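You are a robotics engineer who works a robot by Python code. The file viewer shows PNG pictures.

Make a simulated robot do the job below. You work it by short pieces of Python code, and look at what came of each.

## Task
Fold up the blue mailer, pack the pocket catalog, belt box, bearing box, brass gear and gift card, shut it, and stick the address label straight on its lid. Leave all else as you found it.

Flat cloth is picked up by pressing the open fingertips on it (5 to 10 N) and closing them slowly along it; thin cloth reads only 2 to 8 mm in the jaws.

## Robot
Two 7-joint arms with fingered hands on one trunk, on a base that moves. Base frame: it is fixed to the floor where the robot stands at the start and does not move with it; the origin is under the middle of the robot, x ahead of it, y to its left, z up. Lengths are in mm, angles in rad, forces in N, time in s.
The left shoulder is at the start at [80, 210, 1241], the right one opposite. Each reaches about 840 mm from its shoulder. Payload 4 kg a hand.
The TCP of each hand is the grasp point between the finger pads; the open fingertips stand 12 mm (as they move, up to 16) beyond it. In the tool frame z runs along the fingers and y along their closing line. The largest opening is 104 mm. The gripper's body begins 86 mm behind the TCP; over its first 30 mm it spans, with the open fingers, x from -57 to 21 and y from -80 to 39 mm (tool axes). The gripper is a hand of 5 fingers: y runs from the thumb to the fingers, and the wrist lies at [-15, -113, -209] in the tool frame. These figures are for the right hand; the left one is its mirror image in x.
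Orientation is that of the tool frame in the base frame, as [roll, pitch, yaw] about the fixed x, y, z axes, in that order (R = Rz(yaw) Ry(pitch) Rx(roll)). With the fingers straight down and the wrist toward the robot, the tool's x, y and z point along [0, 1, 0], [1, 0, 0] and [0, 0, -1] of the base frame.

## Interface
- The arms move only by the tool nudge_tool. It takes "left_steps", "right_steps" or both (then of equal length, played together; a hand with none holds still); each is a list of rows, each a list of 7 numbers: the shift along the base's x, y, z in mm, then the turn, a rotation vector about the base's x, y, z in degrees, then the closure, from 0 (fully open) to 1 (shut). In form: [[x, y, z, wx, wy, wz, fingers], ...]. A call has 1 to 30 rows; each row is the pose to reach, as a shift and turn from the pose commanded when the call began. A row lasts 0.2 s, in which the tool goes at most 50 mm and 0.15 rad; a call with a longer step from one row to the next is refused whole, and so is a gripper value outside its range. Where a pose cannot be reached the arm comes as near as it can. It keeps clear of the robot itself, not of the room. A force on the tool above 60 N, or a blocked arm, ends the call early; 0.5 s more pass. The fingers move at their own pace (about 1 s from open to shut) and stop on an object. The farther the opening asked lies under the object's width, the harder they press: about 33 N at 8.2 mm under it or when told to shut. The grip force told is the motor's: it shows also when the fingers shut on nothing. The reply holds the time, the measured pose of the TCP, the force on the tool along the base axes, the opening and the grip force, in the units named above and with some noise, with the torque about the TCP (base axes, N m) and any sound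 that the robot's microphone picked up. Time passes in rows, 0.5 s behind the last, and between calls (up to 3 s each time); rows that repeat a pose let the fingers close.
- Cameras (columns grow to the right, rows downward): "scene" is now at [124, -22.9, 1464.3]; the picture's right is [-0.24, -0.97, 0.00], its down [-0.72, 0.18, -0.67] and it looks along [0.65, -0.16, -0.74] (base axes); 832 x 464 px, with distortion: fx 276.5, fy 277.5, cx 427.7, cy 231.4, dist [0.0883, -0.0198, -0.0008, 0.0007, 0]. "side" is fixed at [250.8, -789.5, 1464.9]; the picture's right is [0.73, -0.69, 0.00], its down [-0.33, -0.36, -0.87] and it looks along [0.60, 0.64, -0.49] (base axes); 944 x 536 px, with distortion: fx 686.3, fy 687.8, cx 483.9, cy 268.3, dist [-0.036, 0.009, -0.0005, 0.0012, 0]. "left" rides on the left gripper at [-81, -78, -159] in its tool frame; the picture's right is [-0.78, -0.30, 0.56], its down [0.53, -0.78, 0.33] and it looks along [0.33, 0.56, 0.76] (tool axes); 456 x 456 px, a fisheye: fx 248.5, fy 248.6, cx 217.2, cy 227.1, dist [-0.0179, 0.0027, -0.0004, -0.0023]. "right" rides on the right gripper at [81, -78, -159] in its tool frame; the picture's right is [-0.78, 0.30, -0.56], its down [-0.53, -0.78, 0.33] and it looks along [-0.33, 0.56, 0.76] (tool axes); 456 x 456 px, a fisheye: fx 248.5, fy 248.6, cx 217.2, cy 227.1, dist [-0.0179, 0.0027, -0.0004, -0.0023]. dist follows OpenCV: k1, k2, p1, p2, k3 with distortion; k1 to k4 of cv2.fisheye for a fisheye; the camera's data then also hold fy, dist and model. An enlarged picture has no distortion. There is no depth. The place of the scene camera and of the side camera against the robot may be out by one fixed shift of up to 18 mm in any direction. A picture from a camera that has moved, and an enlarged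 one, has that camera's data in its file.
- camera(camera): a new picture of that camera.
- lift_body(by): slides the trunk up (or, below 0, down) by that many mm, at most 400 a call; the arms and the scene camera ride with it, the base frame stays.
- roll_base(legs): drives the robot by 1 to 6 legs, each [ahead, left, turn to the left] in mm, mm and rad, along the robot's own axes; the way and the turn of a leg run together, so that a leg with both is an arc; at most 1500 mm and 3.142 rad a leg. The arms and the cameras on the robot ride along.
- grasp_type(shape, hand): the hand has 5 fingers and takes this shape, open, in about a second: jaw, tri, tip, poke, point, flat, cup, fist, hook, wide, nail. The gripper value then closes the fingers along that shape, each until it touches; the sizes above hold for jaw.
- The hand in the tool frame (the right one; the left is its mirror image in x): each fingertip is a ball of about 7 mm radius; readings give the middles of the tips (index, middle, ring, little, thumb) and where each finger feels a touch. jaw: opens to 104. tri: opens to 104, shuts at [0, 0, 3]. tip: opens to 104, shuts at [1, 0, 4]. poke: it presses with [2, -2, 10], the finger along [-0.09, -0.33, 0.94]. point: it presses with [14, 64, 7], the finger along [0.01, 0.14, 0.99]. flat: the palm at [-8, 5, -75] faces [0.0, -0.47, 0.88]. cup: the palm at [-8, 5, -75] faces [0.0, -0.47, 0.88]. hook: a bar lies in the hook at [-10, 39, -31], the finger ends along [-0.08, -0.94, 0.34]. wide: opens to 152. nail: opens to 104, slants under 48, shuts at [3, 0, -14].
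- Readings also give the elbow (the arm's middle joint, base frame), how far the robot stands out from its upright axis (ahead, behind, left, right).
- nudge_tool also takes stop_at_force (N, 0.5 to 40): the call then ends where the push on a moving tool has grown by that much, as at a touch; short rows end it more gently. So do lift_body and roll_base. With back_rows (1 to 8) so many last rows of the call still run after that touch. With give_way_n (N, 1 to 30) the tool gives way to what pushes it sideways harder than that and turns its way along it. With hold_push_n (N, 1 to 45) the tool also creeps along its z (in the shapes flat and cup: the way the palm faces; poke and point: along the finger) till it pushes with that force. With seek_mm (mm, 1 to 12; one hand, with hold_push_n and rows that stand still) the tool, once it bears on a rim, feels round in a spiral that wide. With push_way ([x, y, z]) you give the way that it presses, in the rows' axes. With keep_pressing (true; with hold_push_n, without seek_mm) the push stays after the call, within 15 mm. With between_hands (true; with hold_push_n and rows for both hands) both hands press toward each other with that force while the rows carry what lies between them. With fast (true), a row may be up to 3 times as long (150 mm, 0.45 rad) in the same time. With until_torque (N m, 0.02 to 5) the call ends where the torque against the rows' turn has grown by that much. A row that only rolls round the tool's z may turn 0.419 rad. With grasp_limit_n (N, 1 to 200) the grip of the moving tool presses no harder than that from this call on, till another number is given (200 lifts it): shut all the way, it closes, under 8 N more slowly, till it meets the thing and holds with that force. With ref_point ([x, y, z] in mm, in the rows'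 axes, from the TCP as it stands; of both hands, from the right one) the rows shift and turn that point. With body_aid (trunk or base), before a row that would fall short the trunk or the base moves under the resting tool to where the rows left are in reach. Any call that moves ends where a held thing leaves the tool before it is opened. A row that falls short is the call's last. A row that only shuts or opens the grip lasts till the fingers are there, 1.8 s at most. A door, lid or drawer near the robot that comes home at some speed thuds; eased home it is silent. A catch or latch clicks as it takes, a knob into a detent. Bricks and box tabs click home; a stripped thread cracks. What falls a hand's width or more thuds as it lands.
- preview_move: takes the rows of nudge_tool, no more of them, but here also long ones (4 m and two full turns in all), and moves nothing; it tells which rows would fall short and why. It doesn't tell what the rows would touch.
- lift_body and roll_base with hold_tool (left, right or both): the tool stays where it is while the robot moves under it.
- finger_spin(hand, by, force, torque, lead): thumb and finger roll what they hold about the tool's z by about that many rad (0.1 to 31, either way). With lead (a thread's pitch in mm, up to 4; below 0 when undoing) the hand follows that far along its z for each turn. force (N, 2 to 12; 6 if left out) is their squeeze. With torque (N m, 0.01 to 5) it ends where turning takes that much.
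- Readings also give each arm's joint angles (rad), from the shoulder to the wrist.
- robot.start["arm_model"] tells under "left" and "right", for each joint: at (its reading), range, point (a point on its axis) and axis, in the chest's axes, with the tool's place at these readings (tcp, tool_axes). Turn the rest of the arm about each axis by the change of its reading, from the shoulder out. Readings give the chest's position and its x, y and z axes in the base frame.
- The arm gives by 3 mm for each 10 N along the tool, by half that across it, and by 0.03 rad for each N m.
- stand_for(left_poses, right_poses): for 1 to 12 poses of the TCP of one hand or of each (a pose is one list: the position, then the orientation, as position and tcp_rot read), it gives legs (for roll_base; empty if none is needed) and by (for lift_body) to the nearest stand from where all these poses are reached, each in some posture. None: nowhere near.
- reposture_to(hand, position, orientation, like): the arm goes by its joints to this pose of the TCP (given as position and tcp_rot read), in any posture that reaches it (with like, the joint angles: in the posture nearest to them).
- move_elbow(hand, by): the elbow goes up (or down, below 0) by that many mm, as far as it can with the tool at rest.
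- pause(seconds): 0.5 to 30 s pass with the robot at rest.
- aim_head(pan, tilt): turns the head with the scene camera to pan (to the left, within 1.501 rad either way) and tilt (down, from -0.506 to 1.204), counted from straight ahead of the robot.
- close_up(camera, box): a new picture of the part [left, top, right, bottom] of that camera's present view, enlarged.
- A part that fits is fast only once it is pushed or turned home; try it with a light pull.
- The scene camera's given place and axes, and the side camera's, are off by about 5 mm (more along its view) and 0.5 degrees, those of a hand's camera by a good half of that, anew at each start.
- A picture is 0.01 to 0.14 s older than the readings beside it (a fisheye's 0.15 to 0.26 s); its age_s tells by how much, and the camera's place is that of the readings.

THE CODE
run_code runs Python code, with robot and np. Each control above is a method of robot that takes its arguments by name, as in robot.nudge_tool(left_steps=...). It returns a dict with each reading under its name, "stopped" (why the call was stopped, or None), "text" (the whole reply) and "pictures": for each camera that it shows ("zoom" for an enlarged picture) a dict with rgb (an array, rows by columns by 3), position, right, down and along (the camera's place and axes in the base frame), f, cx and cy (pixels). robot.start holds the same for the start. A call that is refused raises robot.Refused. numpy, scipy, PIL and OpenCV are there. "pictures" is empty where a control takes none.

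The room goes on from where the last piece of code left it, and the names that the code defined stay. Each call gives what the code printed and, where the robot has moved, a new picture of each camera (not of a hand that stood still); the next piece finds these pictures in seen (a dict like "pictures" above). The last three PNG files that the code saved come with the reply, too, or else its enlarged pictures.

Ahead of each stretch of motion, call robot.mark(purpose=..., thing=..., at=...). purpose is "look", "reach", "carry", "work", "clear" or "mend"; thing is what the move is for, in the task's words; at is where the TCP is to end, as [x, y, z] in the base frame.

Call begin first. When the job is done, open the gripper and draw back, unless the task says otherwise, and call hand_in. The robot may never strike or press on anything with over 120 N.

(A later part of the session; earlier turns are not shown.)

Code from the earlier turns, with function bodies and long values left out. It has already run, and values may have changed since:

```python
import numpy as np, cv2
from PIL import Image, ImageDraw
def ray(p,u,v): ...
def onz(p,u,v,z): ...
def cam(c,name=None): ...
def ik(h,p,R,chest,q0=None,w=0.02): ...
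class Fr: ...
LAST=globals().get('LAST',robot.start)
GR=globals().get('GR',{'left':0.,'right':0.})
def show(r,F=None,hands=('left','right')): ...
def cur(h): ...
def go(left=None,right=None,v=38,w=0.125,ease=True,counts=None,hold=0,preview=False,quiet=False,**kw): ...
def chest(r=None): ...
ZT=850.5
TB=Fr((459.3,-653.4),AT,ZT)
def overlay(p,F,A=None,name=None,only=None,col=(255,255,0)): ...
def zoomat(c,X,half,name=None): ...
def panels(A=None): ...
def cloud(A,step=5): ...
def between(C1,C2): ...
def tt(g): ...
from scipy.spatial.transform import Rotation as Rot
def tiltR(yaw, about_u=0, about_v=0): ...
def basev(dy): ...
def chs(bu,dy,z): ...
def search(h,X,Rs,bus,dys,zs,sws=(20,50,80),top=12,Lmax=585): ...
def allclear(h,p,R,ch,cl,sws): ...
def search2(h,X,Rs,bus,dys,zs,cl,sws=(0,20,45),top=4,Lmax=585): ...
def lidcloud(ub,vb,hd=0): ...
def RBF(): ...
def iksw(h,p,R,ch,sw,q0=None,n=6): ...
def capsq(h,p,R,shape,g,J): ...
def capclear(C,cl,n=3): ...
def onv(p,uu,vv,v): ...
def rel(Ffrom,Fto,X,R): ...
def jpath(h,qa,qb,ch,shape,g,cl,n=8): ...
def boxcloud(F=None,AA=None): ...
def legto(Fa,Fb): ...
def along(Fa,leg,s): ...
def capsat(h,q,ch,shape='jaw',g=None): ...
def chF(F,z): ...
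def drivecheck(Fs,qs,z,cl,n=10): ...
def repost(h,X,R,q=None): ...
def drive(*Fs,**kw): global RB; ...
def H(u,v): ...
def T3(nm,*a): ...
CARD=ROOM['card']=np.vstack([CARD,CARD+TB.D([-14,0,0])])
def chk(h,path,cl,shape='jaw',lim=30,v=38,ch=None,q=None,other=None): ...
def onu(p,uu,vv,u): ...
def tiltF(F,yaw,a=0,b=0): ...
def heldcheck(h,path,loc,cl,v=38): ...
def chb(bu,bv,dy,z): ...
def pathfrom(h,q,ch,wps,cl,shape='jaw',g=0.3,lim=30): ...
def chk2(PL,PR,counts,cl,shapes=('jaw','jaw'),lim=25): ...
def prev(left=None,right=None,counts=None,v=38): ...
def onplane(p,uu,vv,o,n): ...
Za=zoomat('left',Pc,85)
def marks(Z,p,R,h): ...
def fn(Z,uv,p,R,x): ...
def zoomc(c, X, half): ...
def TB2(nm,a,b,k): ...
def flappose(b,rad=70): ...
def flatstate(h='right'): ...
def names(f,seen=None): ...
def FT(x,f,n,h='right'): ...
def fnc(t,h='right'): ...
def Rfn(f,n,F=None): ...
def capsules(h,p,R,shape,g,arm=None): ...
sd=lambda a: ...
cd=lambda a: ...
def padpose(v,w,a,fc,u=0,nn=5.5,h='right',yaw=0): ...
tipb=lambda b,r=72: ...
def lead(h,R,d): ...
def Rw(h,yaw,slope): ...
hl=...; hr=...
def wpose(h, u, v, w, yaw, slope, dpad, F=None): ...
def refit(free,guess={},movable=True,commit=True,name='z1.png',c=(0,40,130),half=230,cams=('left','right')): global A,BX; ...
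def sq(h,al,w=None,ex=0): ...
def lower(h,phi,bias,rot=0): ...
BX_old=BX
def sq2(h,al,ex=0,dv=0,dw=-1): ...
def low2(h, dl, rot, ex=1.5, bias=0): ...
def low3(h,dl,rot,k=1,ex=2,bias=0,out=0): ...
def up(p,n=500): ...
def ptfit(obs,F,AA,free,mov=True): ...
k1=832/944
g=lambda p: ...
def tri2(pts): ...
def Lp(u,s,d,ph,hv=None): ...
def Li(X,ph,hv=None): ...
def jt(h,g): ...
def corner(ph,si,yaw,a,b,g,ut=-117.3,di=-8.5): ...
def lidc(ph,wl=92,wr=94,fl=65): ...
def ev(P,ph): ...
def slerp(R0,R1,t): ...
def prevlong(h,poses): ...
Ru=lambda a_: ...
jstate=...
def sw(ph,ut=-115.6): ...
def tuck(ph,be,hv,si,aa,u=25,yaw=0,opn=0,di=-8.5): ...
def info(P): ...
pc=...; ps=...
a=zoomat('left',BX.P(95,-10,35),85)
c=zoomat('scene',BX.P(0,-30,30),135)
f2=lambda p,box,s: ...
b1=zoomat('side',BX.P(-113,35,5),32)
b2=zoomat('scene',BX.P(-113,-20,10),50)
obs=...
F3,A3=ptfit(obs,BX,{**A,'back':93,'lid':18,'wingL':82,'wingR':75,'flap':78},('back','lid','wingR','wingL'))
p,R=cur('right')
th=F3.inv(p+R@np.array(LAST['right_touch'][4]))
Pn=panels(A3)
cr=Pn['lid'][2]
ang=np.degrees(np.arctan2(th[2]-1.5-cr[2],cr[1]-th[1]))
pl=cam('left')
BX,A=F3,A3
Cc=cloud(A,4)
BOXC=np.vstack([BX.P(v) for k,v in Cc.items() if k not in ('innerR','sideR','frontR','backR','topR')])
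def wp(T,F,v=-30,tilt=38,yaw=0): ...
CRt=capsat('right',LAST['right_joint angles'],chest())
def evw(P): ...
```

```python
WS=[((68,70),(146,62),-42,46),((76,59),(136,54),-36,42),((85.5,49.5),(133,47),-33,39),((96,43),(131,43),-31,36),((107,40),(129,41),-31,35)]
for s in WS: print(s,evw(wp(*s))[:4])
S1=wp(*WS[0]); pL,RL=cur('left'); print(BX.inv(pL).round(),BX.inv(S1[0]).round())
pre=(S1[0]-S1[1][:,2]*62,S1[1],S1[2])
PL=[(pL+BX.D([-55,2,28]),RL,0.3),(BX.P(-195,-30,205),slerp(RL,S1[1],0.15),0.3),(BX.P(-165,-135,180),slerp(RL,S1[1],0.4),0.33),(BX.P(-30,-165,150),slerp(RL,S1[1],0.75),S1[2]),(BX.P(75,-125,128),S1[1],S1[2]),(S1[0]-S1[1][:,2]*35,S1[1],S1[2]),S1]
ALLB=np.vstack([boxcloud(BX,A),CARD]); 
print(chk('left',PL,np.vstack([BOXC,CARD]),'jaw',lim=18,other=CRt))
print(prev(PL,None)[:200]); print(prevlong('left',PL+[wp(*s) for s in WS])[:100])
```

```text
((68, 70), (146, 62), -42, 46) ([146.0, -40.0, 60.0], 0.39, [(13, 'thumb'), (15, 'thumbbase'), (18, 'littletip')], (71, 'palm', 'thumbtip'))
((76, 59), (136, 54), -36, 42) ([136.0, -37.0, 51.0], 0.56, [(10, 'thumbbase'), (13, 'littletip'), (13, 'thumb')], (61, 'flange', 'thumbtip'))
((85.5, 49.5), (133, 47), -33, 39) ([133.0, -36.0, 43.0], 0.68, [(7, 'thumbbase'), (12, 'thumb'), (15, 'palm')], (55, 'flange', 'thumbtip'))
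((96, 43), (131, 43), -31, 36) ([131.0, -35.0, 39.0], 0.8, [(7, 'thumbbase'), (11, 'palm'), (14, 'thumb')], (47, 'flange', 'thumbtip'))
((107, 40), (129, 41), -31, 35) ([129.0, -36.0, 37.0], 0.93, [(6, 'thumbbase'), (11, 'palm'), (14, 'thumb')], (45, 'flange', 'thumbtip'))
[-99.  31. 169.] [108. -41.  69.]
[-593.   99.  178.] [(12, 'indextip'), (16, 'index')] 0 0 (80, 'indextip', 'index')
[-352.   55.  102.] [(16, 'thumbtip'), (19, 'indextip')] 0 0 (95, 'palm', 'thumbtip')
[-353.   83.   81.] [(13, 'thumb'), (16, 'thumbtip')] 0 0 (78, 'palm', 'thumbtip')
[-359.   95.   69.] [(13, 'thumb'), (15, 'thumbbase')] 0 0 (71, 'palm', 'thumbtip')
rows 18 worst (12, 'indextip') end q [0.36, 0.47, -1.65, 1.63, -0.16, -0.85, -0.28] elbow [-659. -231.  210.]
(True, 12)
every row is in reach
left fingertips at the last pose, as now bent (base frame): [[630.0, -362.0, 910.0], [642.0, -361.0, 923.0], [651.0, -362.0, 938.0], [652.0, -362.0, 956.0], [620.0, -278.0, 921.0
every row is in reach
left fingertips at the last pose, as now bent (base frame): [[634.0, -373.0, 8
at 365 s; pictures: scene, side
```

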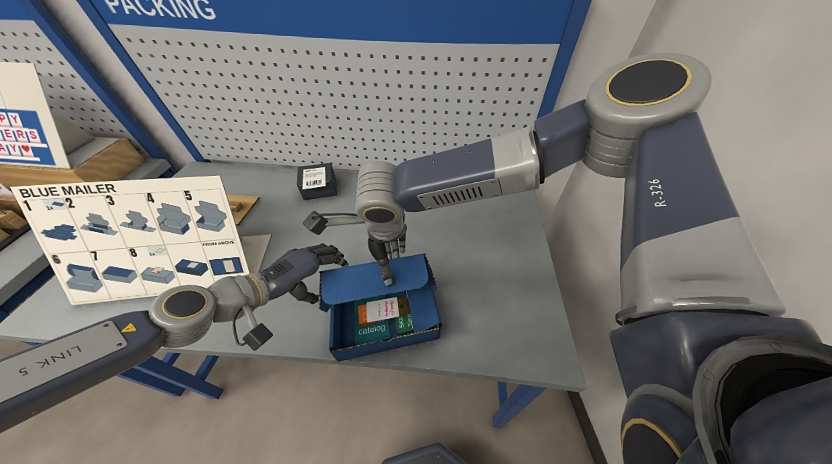

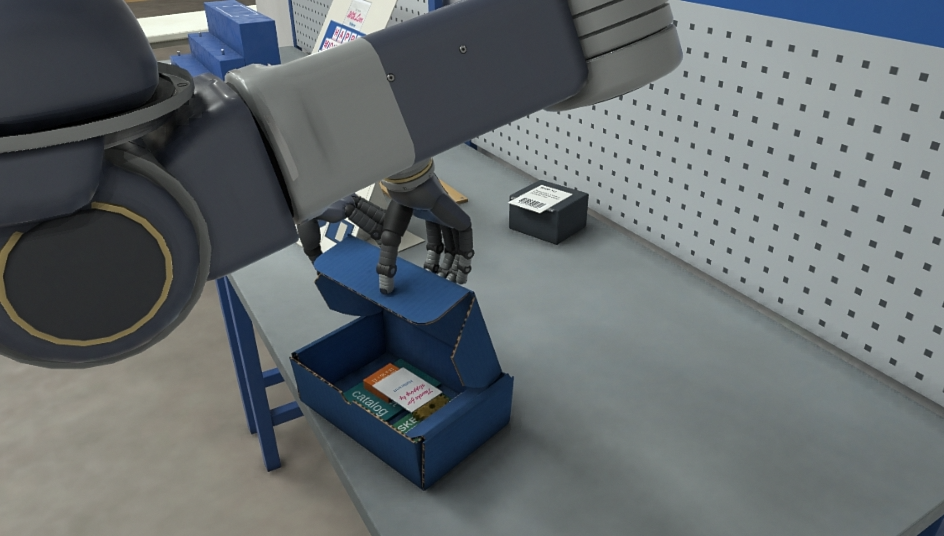

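```python
robot.mark(purpose='mend',thing='right side wall of the blue mailer',at=[float(x) for x in S1[0]])
r=go(left=PL,v=[32,36,38,38,34,24,16],quiet=True); show(r,BX); jstate('left'); jstate('right')
ps=zoomat('side',BX.P(95,-30,70),100); pc=zoomat('scene',BX.P(90,-30,70),100)
Image.fromarray(g(ps)).save('z1.png'); Image.fromarray(g(pc)).save('z2.png')
```

```text
t 369.5 stopped: None
  left tcp [107.  -42.2  70.2] F [ 0.   0.2 -0.1] T [0.0, 0.01, -0.01] gap 63.3 grip 0.1 q [0.14, 1.02, -2.04, 1.64, -0.09, -0.93, 0.45]
  right tcp [ 21.9   6.7 206.6] F [0.2 1.  2. ] T [-0.03, -0.02, -0.03] gap 59.7 grip 0.4 q [0.3, 1.78, -1.9, 1.61, 1.46, -1.15, 1.34]
   | right_touch: [[5.8, 31.7, 7.7], -, -, -, [-0.3, -35.1, 9.1]]
   | left joints allow a turn about the tool's z of: [3.665, -2.967]
left tips [[145.2, -40.9, 59.8], [145.9, -28.7, 72.6], [146.5, -19.5, 87.1], [146.5, -18.5, 105.2], [68.6, -42.4, 71.5]]
right tips [[14.6, 38.2, 190.2], [31.8, 39.8, 190.9], [48.0, 37.9, 196.1], [63.0, 45.3, 207.0], [23.7, -30.1, 215.8]]
  touch [[14.9, 33.8, 188.9], None, None, None, [23.9, -29.4, 209.6]]
at 370 s; pictures: scene, left, side, z1.png, z2.png
```

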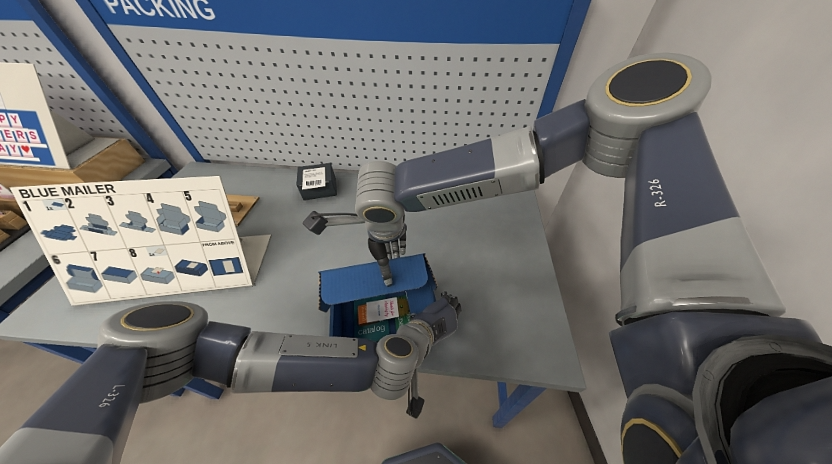

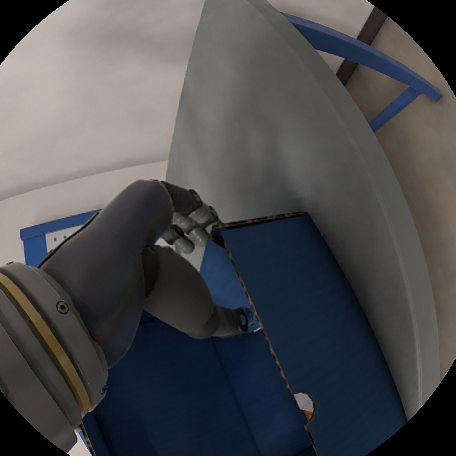

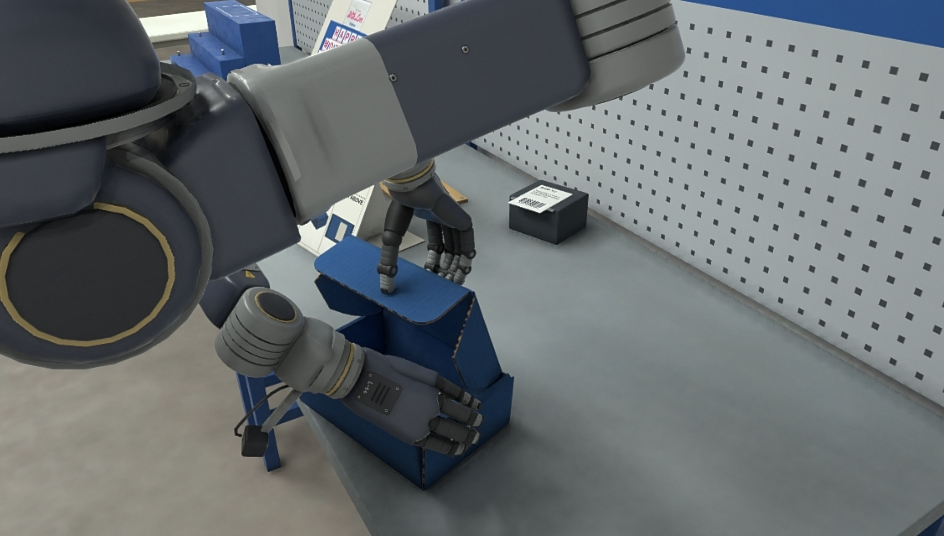

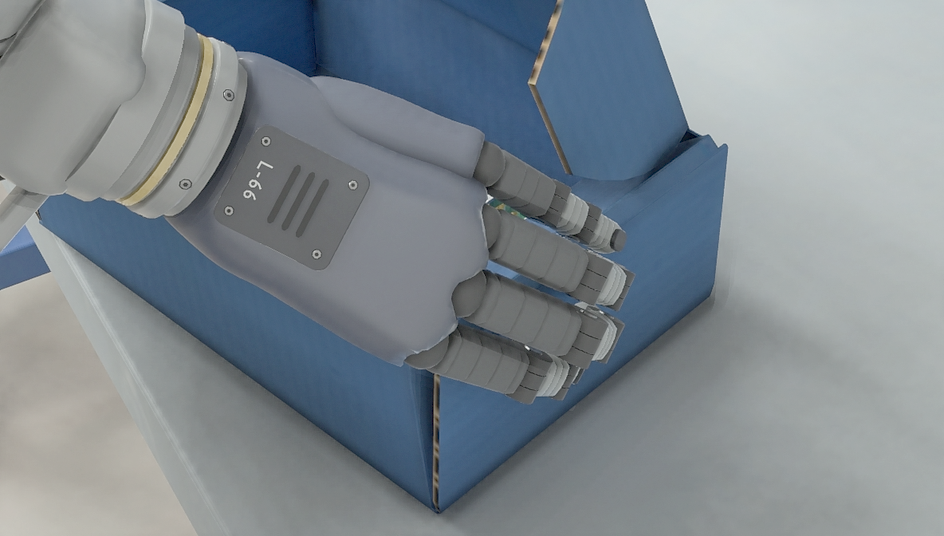

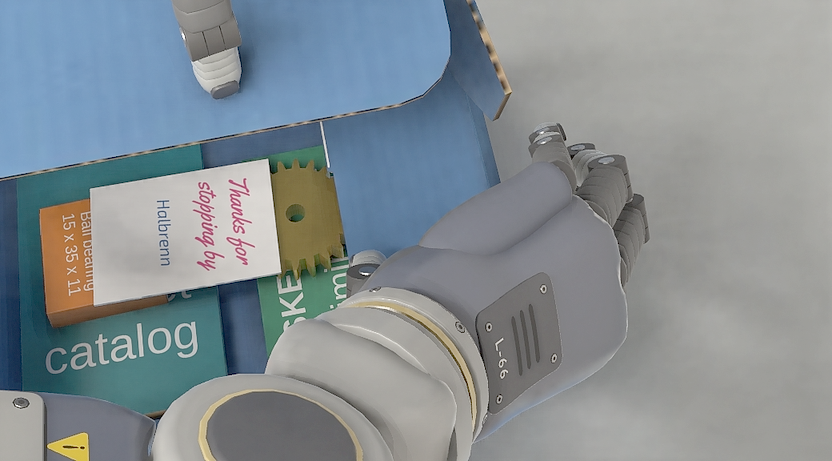

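```python
q9=456/900
for nm,pts in (('gear hole',[(a,(317*q9,629*q9)),(c,(734/1.5,260/1.5))]),('belt front-left top',[(a,(655*q9,767*q9)),(c,(705/1.5,446/1.5))]),('card corner BR',[(a,(186*q9,644*q9)),(c,(704/1.5,197/1.5))]),('card corner FR',[(a,(435*q9,668*q9)),(c,(718/1.5,332/1.5))])):
    X,e=tri2(pts); print(nm,BX.inv(X).round(1),e)
for w in (20,22,24,26): print(w,'gear right tooth',BX.inv(onz(a,347*q9,546*q9,ZT+w)).round(1),'front tooth',BX.inv(onz(a,460*q9,650*q9,ZT+w)).round(1),'back tooth',BX.inv(onz(a,203*q9,636*q9,ZT+w)).round(1))
for w in (12,14,16): print(w,'belt FR',BX.inv(onz(a,692*q9,562*q9,ZT+w)).round(1),'FL',BX.inv(onz(a,655*q9,767*q9,ZT+w)).round(1))
print('panel corner',[BX.inv(onv2).round(1) for onv2 in []])
for nm,uv in (('panel front corner',(822,543)),('tab tip front',(700,560)),('tab root',(714,545)),('back tab root',(286,538)),('back tab tip',(278,549))):
    o=np.array(a['position']); d_=np.array(ray(a,uv[0]*q9,uv[1]*q9)); d_=d_[1] if d_.ndim==2 else d_
    lo=BX.inv(o); ld=BX.inv(o+d_)-lo; n_=np.array([-cd(52),0,sd(52)]); t_=(np.array([122.5,0,85.2])-lo)@n_/(ld@n_); X=lo+ld*t_; print(nm,X.round(1),round(float(np.hypot(X[0]-122.5,X[2]-85.2)),1))
```

```text
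gear hole [42.8  9.4 28.7] [1.4, 1.4]
belt front-left top [ 22.2 -54.   19.6] [1.0, 1.0]
card corner BR [35.6 37.7 28.3] [1.5, 1.5]
card corner FR [ 32.9 -17.7  30.4] [0.8, 0.8]
20 gear right tooth [75.8 12.2 20. ] front tooth [ 45.9 -18.1  20. ] back tooth [44.3 37.7 20. ]
22 gear right tooth [74.  11.2 22. ] front tooth [ 44.4 -18.9  22. ] back tooth [42.8 36.5 22. ]
24 gear right tooth [72.2 10.2 24. ] front tooth [ 42.8 -19.6  24. ] back tooth [41.3 35.3 24. ]
26 gear right tooth [70.5  9.2 26. ] front tooth [ 41.3 -20.4  26. ] back tooth [39.7 34.2 26. ]
12 belt FR [ 80.4 -52.2  12. ] FL [ 26.8 -53.2  12. ]
14 belt FR [ 78.6 -52.7  14. ] FL [ 25.5 -53.6  14. ]
16 belt FR [ 76.9 -53.2  16. ] FL [ 24.1 -54.1  16. ]
panel corner []
panel front corner [ 62.7 -76.4  38.5] 75.9
tab tip front [ 59.8 -59.2  36.2] 79.6
tab root [ 62.1 -61.2  38. ] 76.6
back tab root [62.  17.3 38. ] 76.7
back tab tip [59.9 19.  36.3] 79.4
at 370 s; pictures: none, as the robot has not moved
```

```python
WS2=[((76,59),(143,56),-37,43),((86,50),(141,49),-34,40),((95,44),(138,45),-32,37),((102,41),(133,42),-31,35),((107,39),(129,40),-31,35)]
PL=[wp(*s) for s in WS2]; PL.append((PL[-1][0],PL[-1][1],1.0))
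robot.mark(purpose='mend',thing='right side wall of the blue mailer',at=[float(x) for x in PL[-1][0]])
r=go(left=PL,counts=[2,2,2,2,2,2],hold=2,ease=False,quiet=True,grasp_limit_n=22); show(r,BX); jstate('left'); jstate('right')
pc=zoomat('scene',BX.P(70,0,50),100); ps=zoomat('side',BX.P(60,-10,90),150)
Image.fromarray(g(ps)).save('z1.png'); Image.fromarray(g(pc)).save('z2.png')
```

```text
t 373.2 stopped: None
  left tcp [121.5 -32.6  42.3] F [ 3.7 -0.3  1.5] T [-0.06, -0.01, -0.02] gap 4.3 grip 22.4 q [0.19, 1.06, -2.05, 1.51, 0.07, -0.53, 0.45]
  right tcp [ 22.1   6.2 206.5] F [0.4 0.4 2.5] T [-0.04, -0.02, 0.0] gap 60.2 grip 1.0 q [0.3, 1.78, -1.9, 1.61, 1.45, -1.15, 1.34]
   | left_mean force: [-0.16, -2.08, 0.45]
   | left_touch: [[-6.9, -2.3, 3.2], [10.9, -1.9, 2.6], [27.1, -1.4, -0.6], [43.2, -0.5, -13.4], [-0.3, -10.8, 1.7]]
   | right_mean force: [-0.02, 0.55, 1.87]
   | right_touch: [[5.7, 31.1, 7.7], -, -, -, [2.2, -35.1, 9.8]]
   | left joints allow a turn about the tool's z of: [0.524, -3.316]
left tips [[124.6, -35.1, 36.4], [125.9, -22.3, 45.9], [125.9, -10.3, 57.7], [125.5, -4.3, 77.3], [105.4, -31.3, 40.5]]
  touch [[119.4, -36.4, 35.7], [119.8, -22.1, 46.3], [120.2, -10.7, 58.2], [120.6, -4.8, 77.9], [110.8, -31.6, 40.4]]
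right tips [[14.8, 37.8, 190.1], [32.1, 39.4, 190.8], [47.0, 36.6, 196.2], [63.3, 44.9, 206.9], [23.3, -32.0, 216.2]]
  touch [[15.3, 32.8, 189.0], None, None, None, [21.7, -30.2, 208.8]]
at 373 s; pictures: scene, left, side, z1.png, z2.png
```

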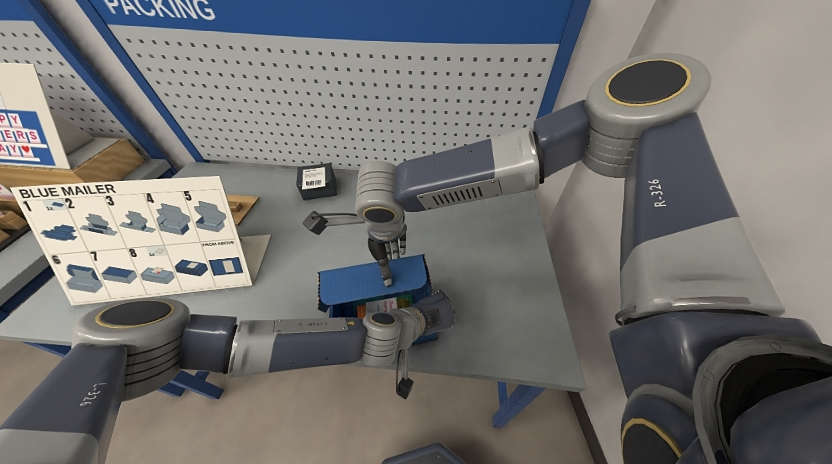

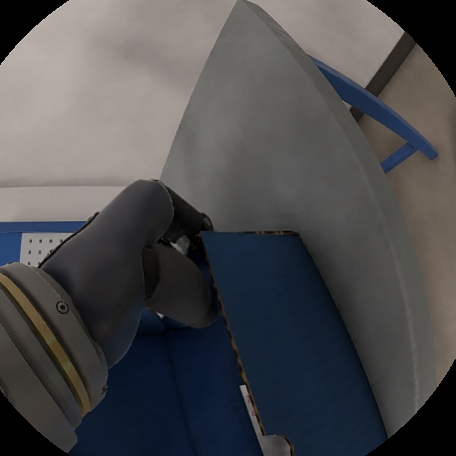

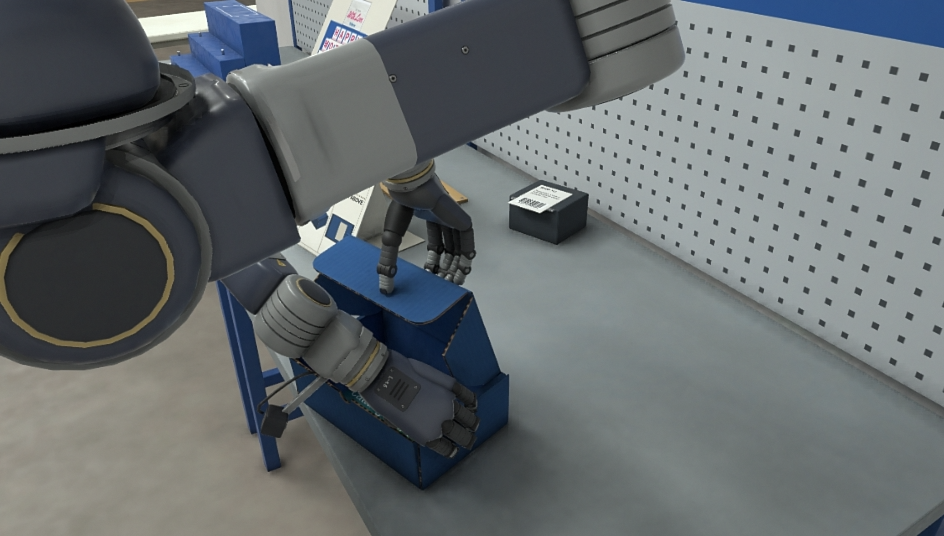

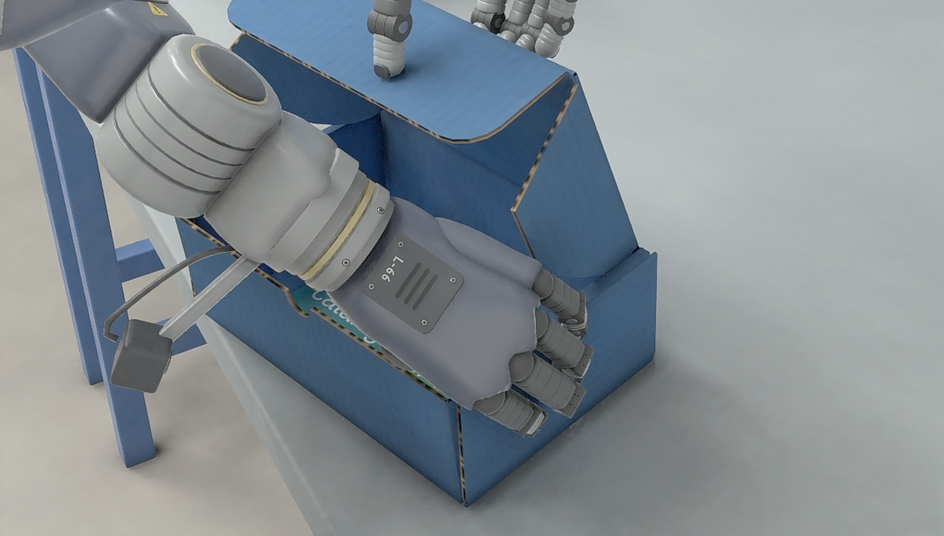

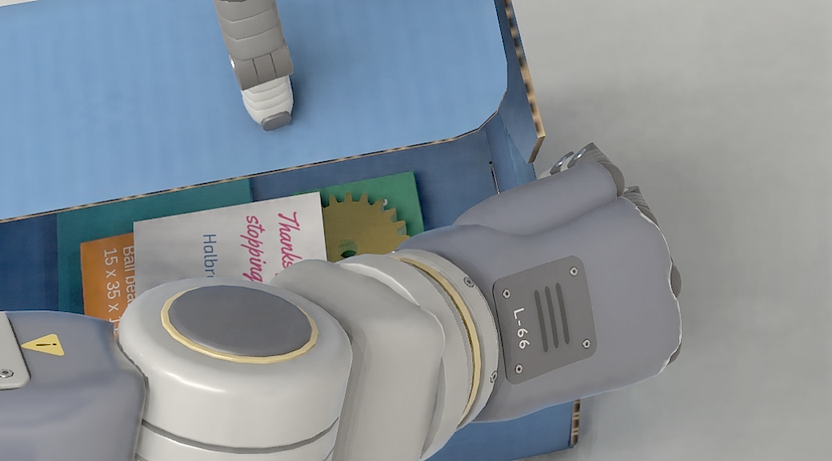

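```python
b1=zoomat('scene',BX.P(110,38,4),30); b2=zoomat('right',BX.P(0,-20,40),120); b3=zoomat('side',BX.P(116,55,80),35)
Image.fromarray(g(b1)).save('z1.png'); Image.fromarray(g(b2)).save('z2.png'); Image.fromarray(g(b3)).save('z3.png')
```

```text
at 373 s; pictures: z1.png, z2.png, z3.png
```

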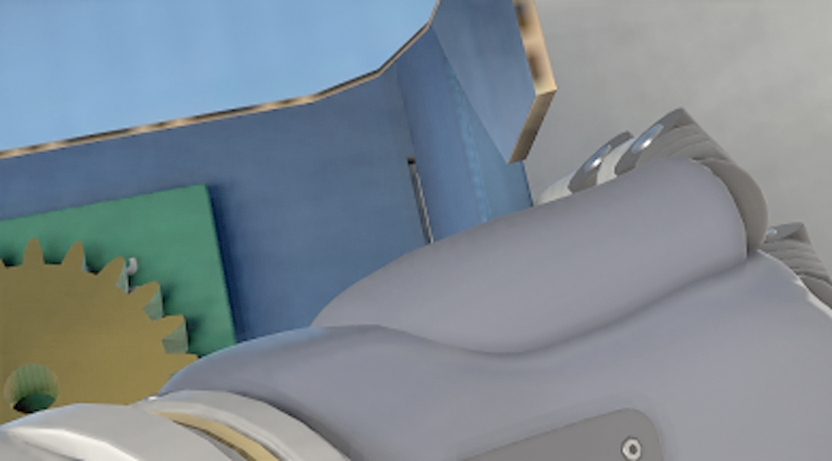

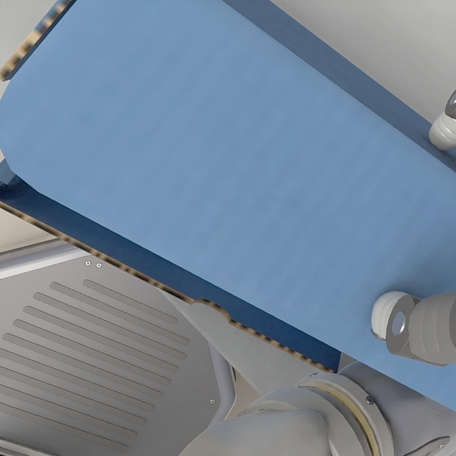

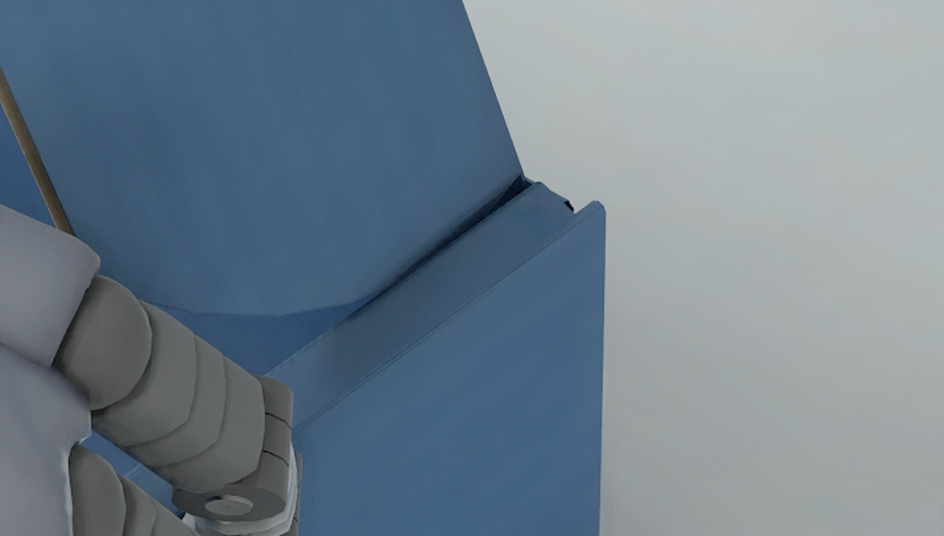

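```python
dv=TB.D([0,40,0]); pL,RL=cur('left'); pR,RR=cur('right'); gR=GR['right']; print(gR,GR)
PL=[(pL+dv,RL,1.0),(pL+dv+BX.D([-4,0,0]),RL,0.78)]; PR=[(pR+dv,RR,gR),(pR+dv,RR,gR)]
t=prev(PL,PR,counts=[5,2]); print(t[:30])
if 'every row' in t:
    robot.mark(purpose='carry',thing='blue mailer',at=[float(x) for x in PL[0][0]])
    r=go(left=PL[:1],right=PR[:1],counts=[5],quiet=True); show(r,BX)
    BX=Fr((BX.o+dv)[:2],BX.a,ZT); jstate('left'); jstate('right')
    robot.mark(purpose='clear',thing='right side wall of the blue mailer',at=[float(x) for x in PL[1][0]])
    r=go(left=PL[1:],counts=[3],hold=1,quiet=True); show(r,BX); jstate('left')
    b1=zoomat('scene',BX.P(110,38,4),30); ps=zoomat('side',BX.P(0,0,90),175); pc=zoomat('scene',BX.P(0,0,90),175)
    Image.fromarray(g(b1)).save('z1.png'); Image.fromarray(np.vstack([cv2.resize(overlay(pc,BX,A),(944,523)),overlay(ps,BX,A)])).save('z3.png')
```

```text
0.4191126015097275 {'left': np.float64(1.0), 'right': np.float64(0.4191126015097275)}
every row is in reach
left fin
t 374.9 stopped: None
  left tcp [129.9   5.2  43. ] F [-2.2 -2.5  5.1] T [-0.01, 0.03, 0.07] gap 2.5 grip 22.1 q [0.11, 1.13, -2.03, 1.37, 0.17, -0.43, 0.44]
  right tcp [ 32.7  44.1 207.5] F [ 0.5 -0.4  2.4] T [-0.1, -0.0, 0.03] gap 60.2 grip 0.1 q [0.31, 1.74, -1.89, 1.48, 1.48, -1.15, 1.2]
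   | left_touch: [[-5.5, -2.0, 2.5], [10.2, -2.6, 1.5], [26.3, -4.8, -1.1], -, [0.3, -11.6, 2.3]]
   | right_touch: [-, -, -, -, [0.7, -35.9, 9.3]]
   | left joints allow a turn about the tool's z of: [0.349, -3.142]
   | right joints allow a turn about the tool's z of: [1.745, -2.269]
left tips [[121.4, -35.6, 37.1], [120.2, -22.5, 46.3], [119.3, -11.7, 58.6], [120.0, -5.3, 77.7], [101.4, -32.8, 39.9]]
  touch [[116.4, -36.2, 37.7], [115.8, -23.8, 47.5], [113.4, -12.0, 58.7], None, [106.8, -31.3, 40.8]]
right tips [[13.8, 37.4, 191.0], [31.0, 39.0, 191.8], [46.0, 36.2, 197.1], [62.3, 44.5, 207.7], [22.3, -32.4, 217.3]]
  touch [None, None, None, None, [22.1, -31.1, 210.6]]
t 377.2 stopped: None
  left tcp [117.6 -30.6  40. ] F [-0.9 -0.3  0.2] T [-0.02, 0.02, 0.02] gap 28.8 grip 0.1 q [0.12, 1.12, -2.03, 1.37, 0.16, -0.43, 0.44]
  right tcp [ 22.2   7.1 205.9] F [0.  0.1 2.5] T [-0.08, -0.04, -0.03] gap 61.7 grip 0.0 q [0.31, 1.74, -1.89, 1.48, 1.48, -1.15, 1.2]
   | left_touch: [-, -, -, -, [0.6, -21.1, 5.2]]
   | right_touch: [-, -, -, -, [0.9, -35.3, 9.0]]
   | left joints allow a turn about the tool's z of: [0.349, -3.316]
left tips [[135.8, -33.3, 33.9], [136.8, -19.4, 44.2], [136.6, -9.5, 56.2], [137.3, -2.8, 75.4], [89.4, -28.5, 36.4]]
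  touch [None, None, None, None, [96.8, -26.7, 35.3]]
at 377 s; pictures: scene, right, left, side, z1.png, z3.png
```

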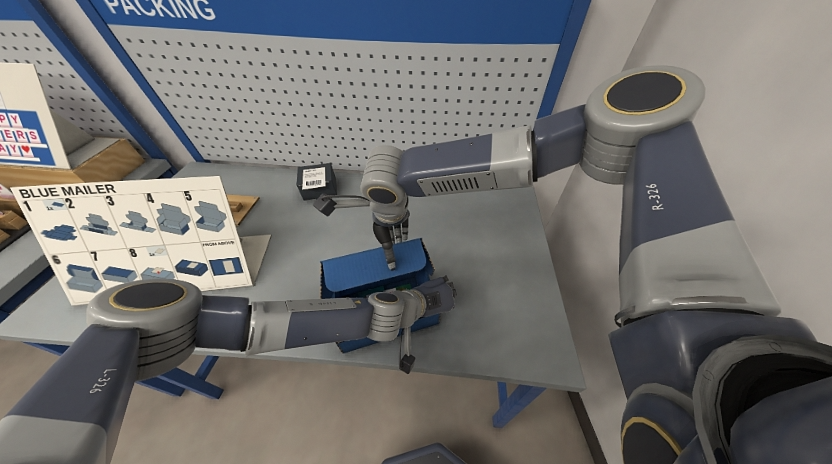

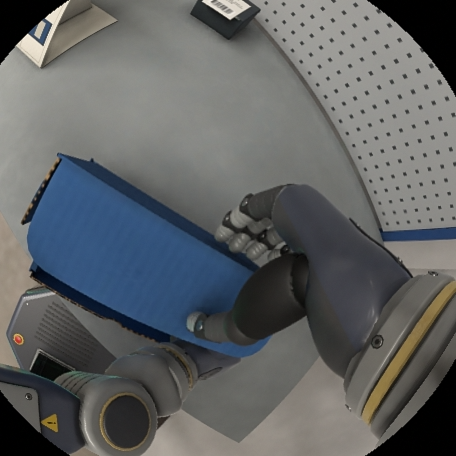

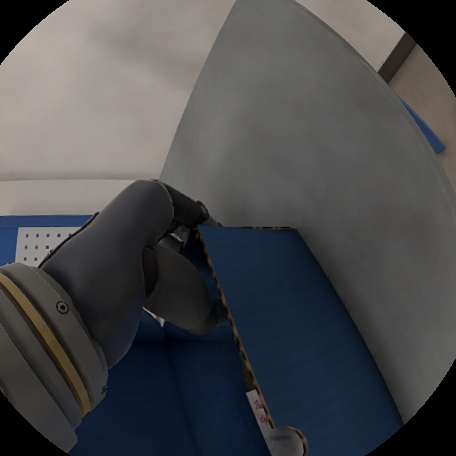

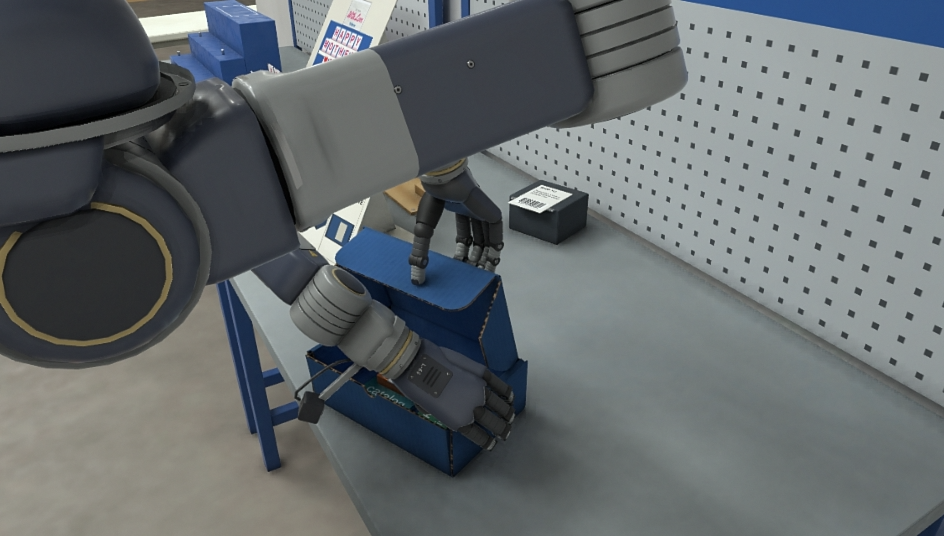

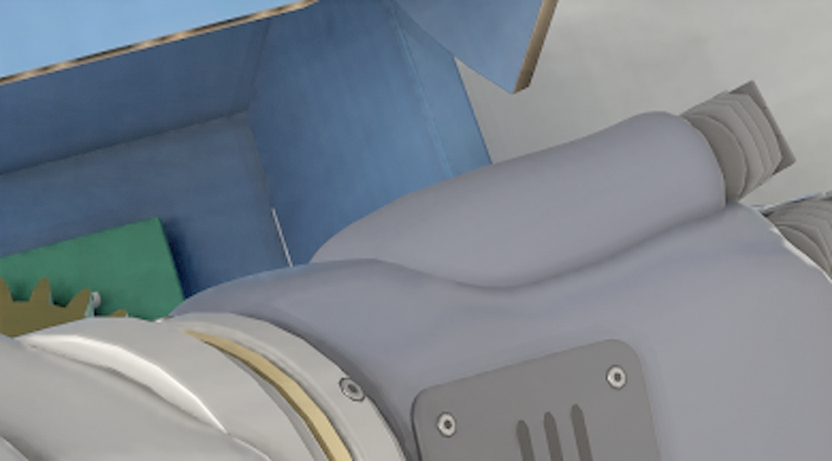

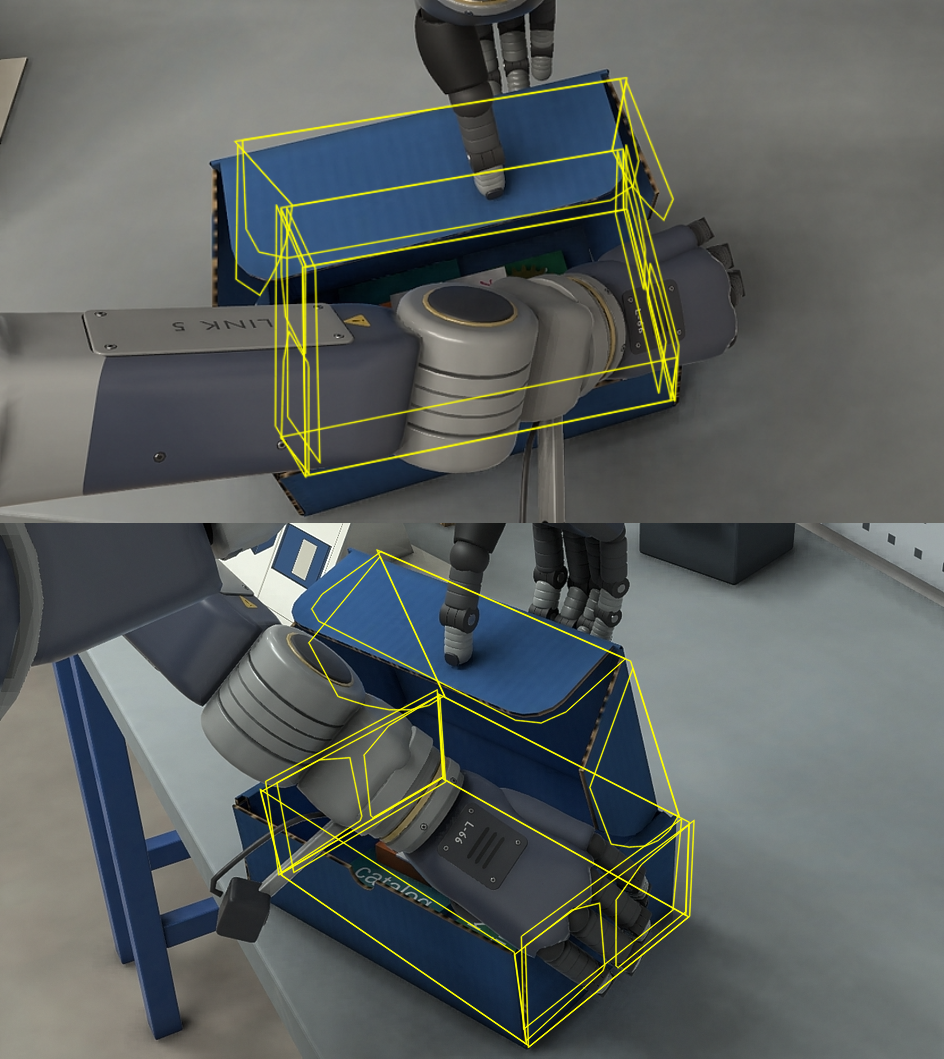

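```python
obs=[(pc,(-121,-78.5,0),0,(305*k1,515*k1)),(pc,(121,-78.5,0),0,(677*k1,408*k1)),(pc,'lid',3,(213*k1,163*k1)),(pc,'lid',2,(605*k1,74*k1)),
 (ps,(-121,-78.5,0),0,(256,357)),(ps,(121,-78.5,0),0,(528,525)),(ps,(122,78,0),0,(682,389)),(ps,'lid',2,(618,134)),(ps,'lid',3,(352,28)),(pc,'wingR',6,(658*k1,193*k1)),(ps,'wingR',6,(581,245))]
F3,A3=ptfit(obs,BX,A,('back','lid','wingR')); BX,A=F3,A3; jstate('left'); jstate('right')
Cc=cloud(A,4); BOXC=np.vstack([BX.P(v) for k,v in Cc.items() if k not in ('innerR','sideR','frontR','backR','topR')]); CRt=capsat('right',LAST['right_joint angles'],chest())
print(TB.inv(BX.o),np.degrees(BX.a-TB.a),TB.inv(BX.P(-122,-78,0)))
for T,F,v,tl in (((100,66),(134,66),-46,36),((107,64),(129,64),-46,36),((107,64),(129,64),-48,30),((107,52),(129,52),-46,36),((107,52),(129,52),-46,30)): print(T,v,tl,evw(wp(T,F,v,tl))[:4])
b3=zoomat('side',BX.P(-116,-70,78),22); b4=zoomat('side',BX.P(118,70,80),22); b5=zoomat('left',BX.P(118,-78,78),20)
Image.fromarray(np.hstack([g(b3)[:456,240:700],g(b4)[:456,240:700],g(b5)])).save('z1.png')
```

```text
shift [ -6.9 -10.8   4.6] {'back': 90.8, 'lid': 17.4, 'wingR': 79.2} res [[-0.1, -3.1], [-2.2, -3.1], [1.5, -0.5], [2.2, -0.4], [-1.8, 7.2], [-1.4, 0.9], [-5.7, -1.1], [1.8, -4.1], [-0.7, -0.8], [0.1, 0.9], [-0.2, 3.4]]
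left tips [[140.5, -33.8, 33.9], [142.6, -20.1, 44.2], [143.1, -10.1, 56.2], [144.4, -3.6, 75.4], [94.6, -25.4, 36.4]]
  touch [None, None, None, None, [102.1, -24.1, 35.3]]
right tips [[25.3, 50.2, 189.9], [42.8, 48.2, 190.3], [58.8, 50.1, 193.1], [73.0, 52.7, 204.7], [28.6, -22.7, 215.6]]
  touch [None, None, None, None, [28.4, -20.8, 209.0]]
[-477.1  130.3    0. ] 21.41348263820435 [-562.2   13.2    0. ]
(100, 66) -46 36 ([134.0, -50.0, 62.0], 0.81, [(13, 'thumb'), (14, 'littletip'), (19, 'thumbbase')], (58, 'flange', 'thumbtip'))
(107, 64) -46 36 ([129.0, -50.0, 60.0], 0.93, [(12, 'thumb'), (14, 'littletip'), (17, 'thumbbase')], (59, 'flange', 'thumbtip'))
(107, 64) -48 30 ([129.0, -53.0, 60.0], 0.93, [(14, 'thumb'), (15, 'littletip'), (15, 'palm')], (47, 'flange', 'thumbtip'))
(107, 52) -46 36 ([129.0, -50.0, 48.0], 0.93, [(5, 'thumb'), (5, 'thumbbase'), (21, 'thumbtip')], (63, 'flange', 'thumbtip'))
(107, 52) -46 30 ([129.0, -51.0, 48.0], 0.93, [(10, 'thumb'), (10, 'thumbbase'), (17, 'palm')], (49, 'flange', 'thumbtip'))
at 377 s; pictures: z1.png
```

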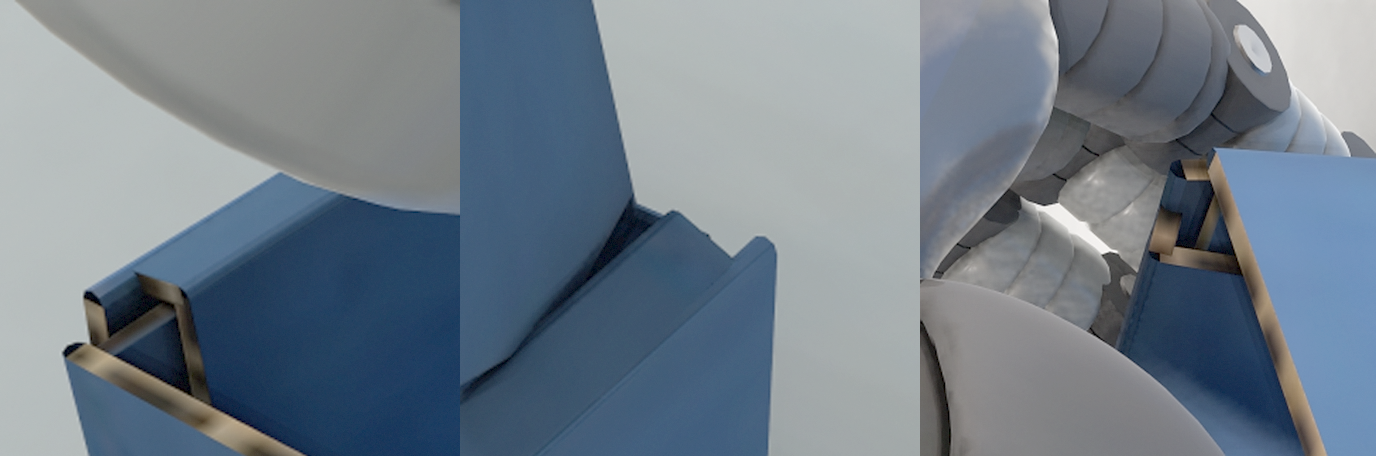

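```python
P1=wp((100,65),(135,65),-42,33); P2=wp((107.5,64),(130,64),-42,33)
PL=[P1,P2,(P2[0]+BX.D([2.5,0,-1]),P2[1],1.0),(P2[0]+BX.D([5,0,-3]),P2[1],1.0),(P2[0]+BX.D([5,0,-18]),P2[1],1.0)]
cn=[4,2,2,2,6]
t=prev(PL,None,counts=cn); print(t[:30])
if 'every row' in t:
    robot.mark(purpose='mend',thing='tabs of the right side wall',at=[float(x) for x in PL[-1][0]])
    r=go(left=PL,counts=cn,hold=1,ease=False,quiet=True,grasp_limit_n=200); show(r,BX); jstate('left'); jstate('right')
    b1=zoomat('scene',BX.P(110,38,4),30); b4=zoomat('side',BX.P(118,70,80),22); b5=zoomat('left',BX.P(118,-78,78),20)
    Image.fromarray(g(b1)).save('z1.png'); Image.fromarray(np.hstack([g(b4)[:456,240:700],g(b5)])).save('z2.png')
```

```text
every row is in reach
left fin
t 381.3 stopped: None
  left tcp [123.  -44.1  60.5] F [-8.3 -2.6 27.6] T [0.11, 0.0, 0.0] gap 10.0 grip 33.0 q [0.07, 1.15, -1.99, 1.44, 0.23, -0.62, 0.46]
  right tcp [ 29.2  14.5 208.4] F [ 0.  -0.3  1.9] T [-0.03, -0.01, 0.02] gap 63.1 grip 0.2 q [0.31, 1.74, -1.89, 1.47, 1.48, -1.14, 1.19]
   | left_touch: [[-1.0, 5.7, 2.3], [9.8, 5.6, 1.8], [27.6, 4.9, -0.1], -, [2.9, -3.4, 1.7]]
   | right_touch: [-, -, -, -, [1.4, -35.4, 8.4]]
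   | left joints allow a turn about the tool's z of: [0.349, -3.142]
left tips [[131.8, -43.7, 58.4], [133.0, -33.7, 64.7], [132.2, -21.1, 75.9], [134.0, -15.3, 94.5], [115.1, -41.0, 61.8]]
  touch [[128.8, -43.7, 58.1], [128.7, -35.0, 64.5], [128.0, -21.4, 76.1], None, [119.7, -40.7, 60.7]]
right tips [[23.7, 48.4, 192.2], [41.6, 47.2, 192.9], [57.5, 49.1, 195.8], [73.2, 55.3, 207.0], [27.4, -22.9, 218.3]]
  touch [None, None, None, None, [26.6, -21.7, 212.0]]
at 381 s; pictures: scene, left, side, z1.png, z2.png
```

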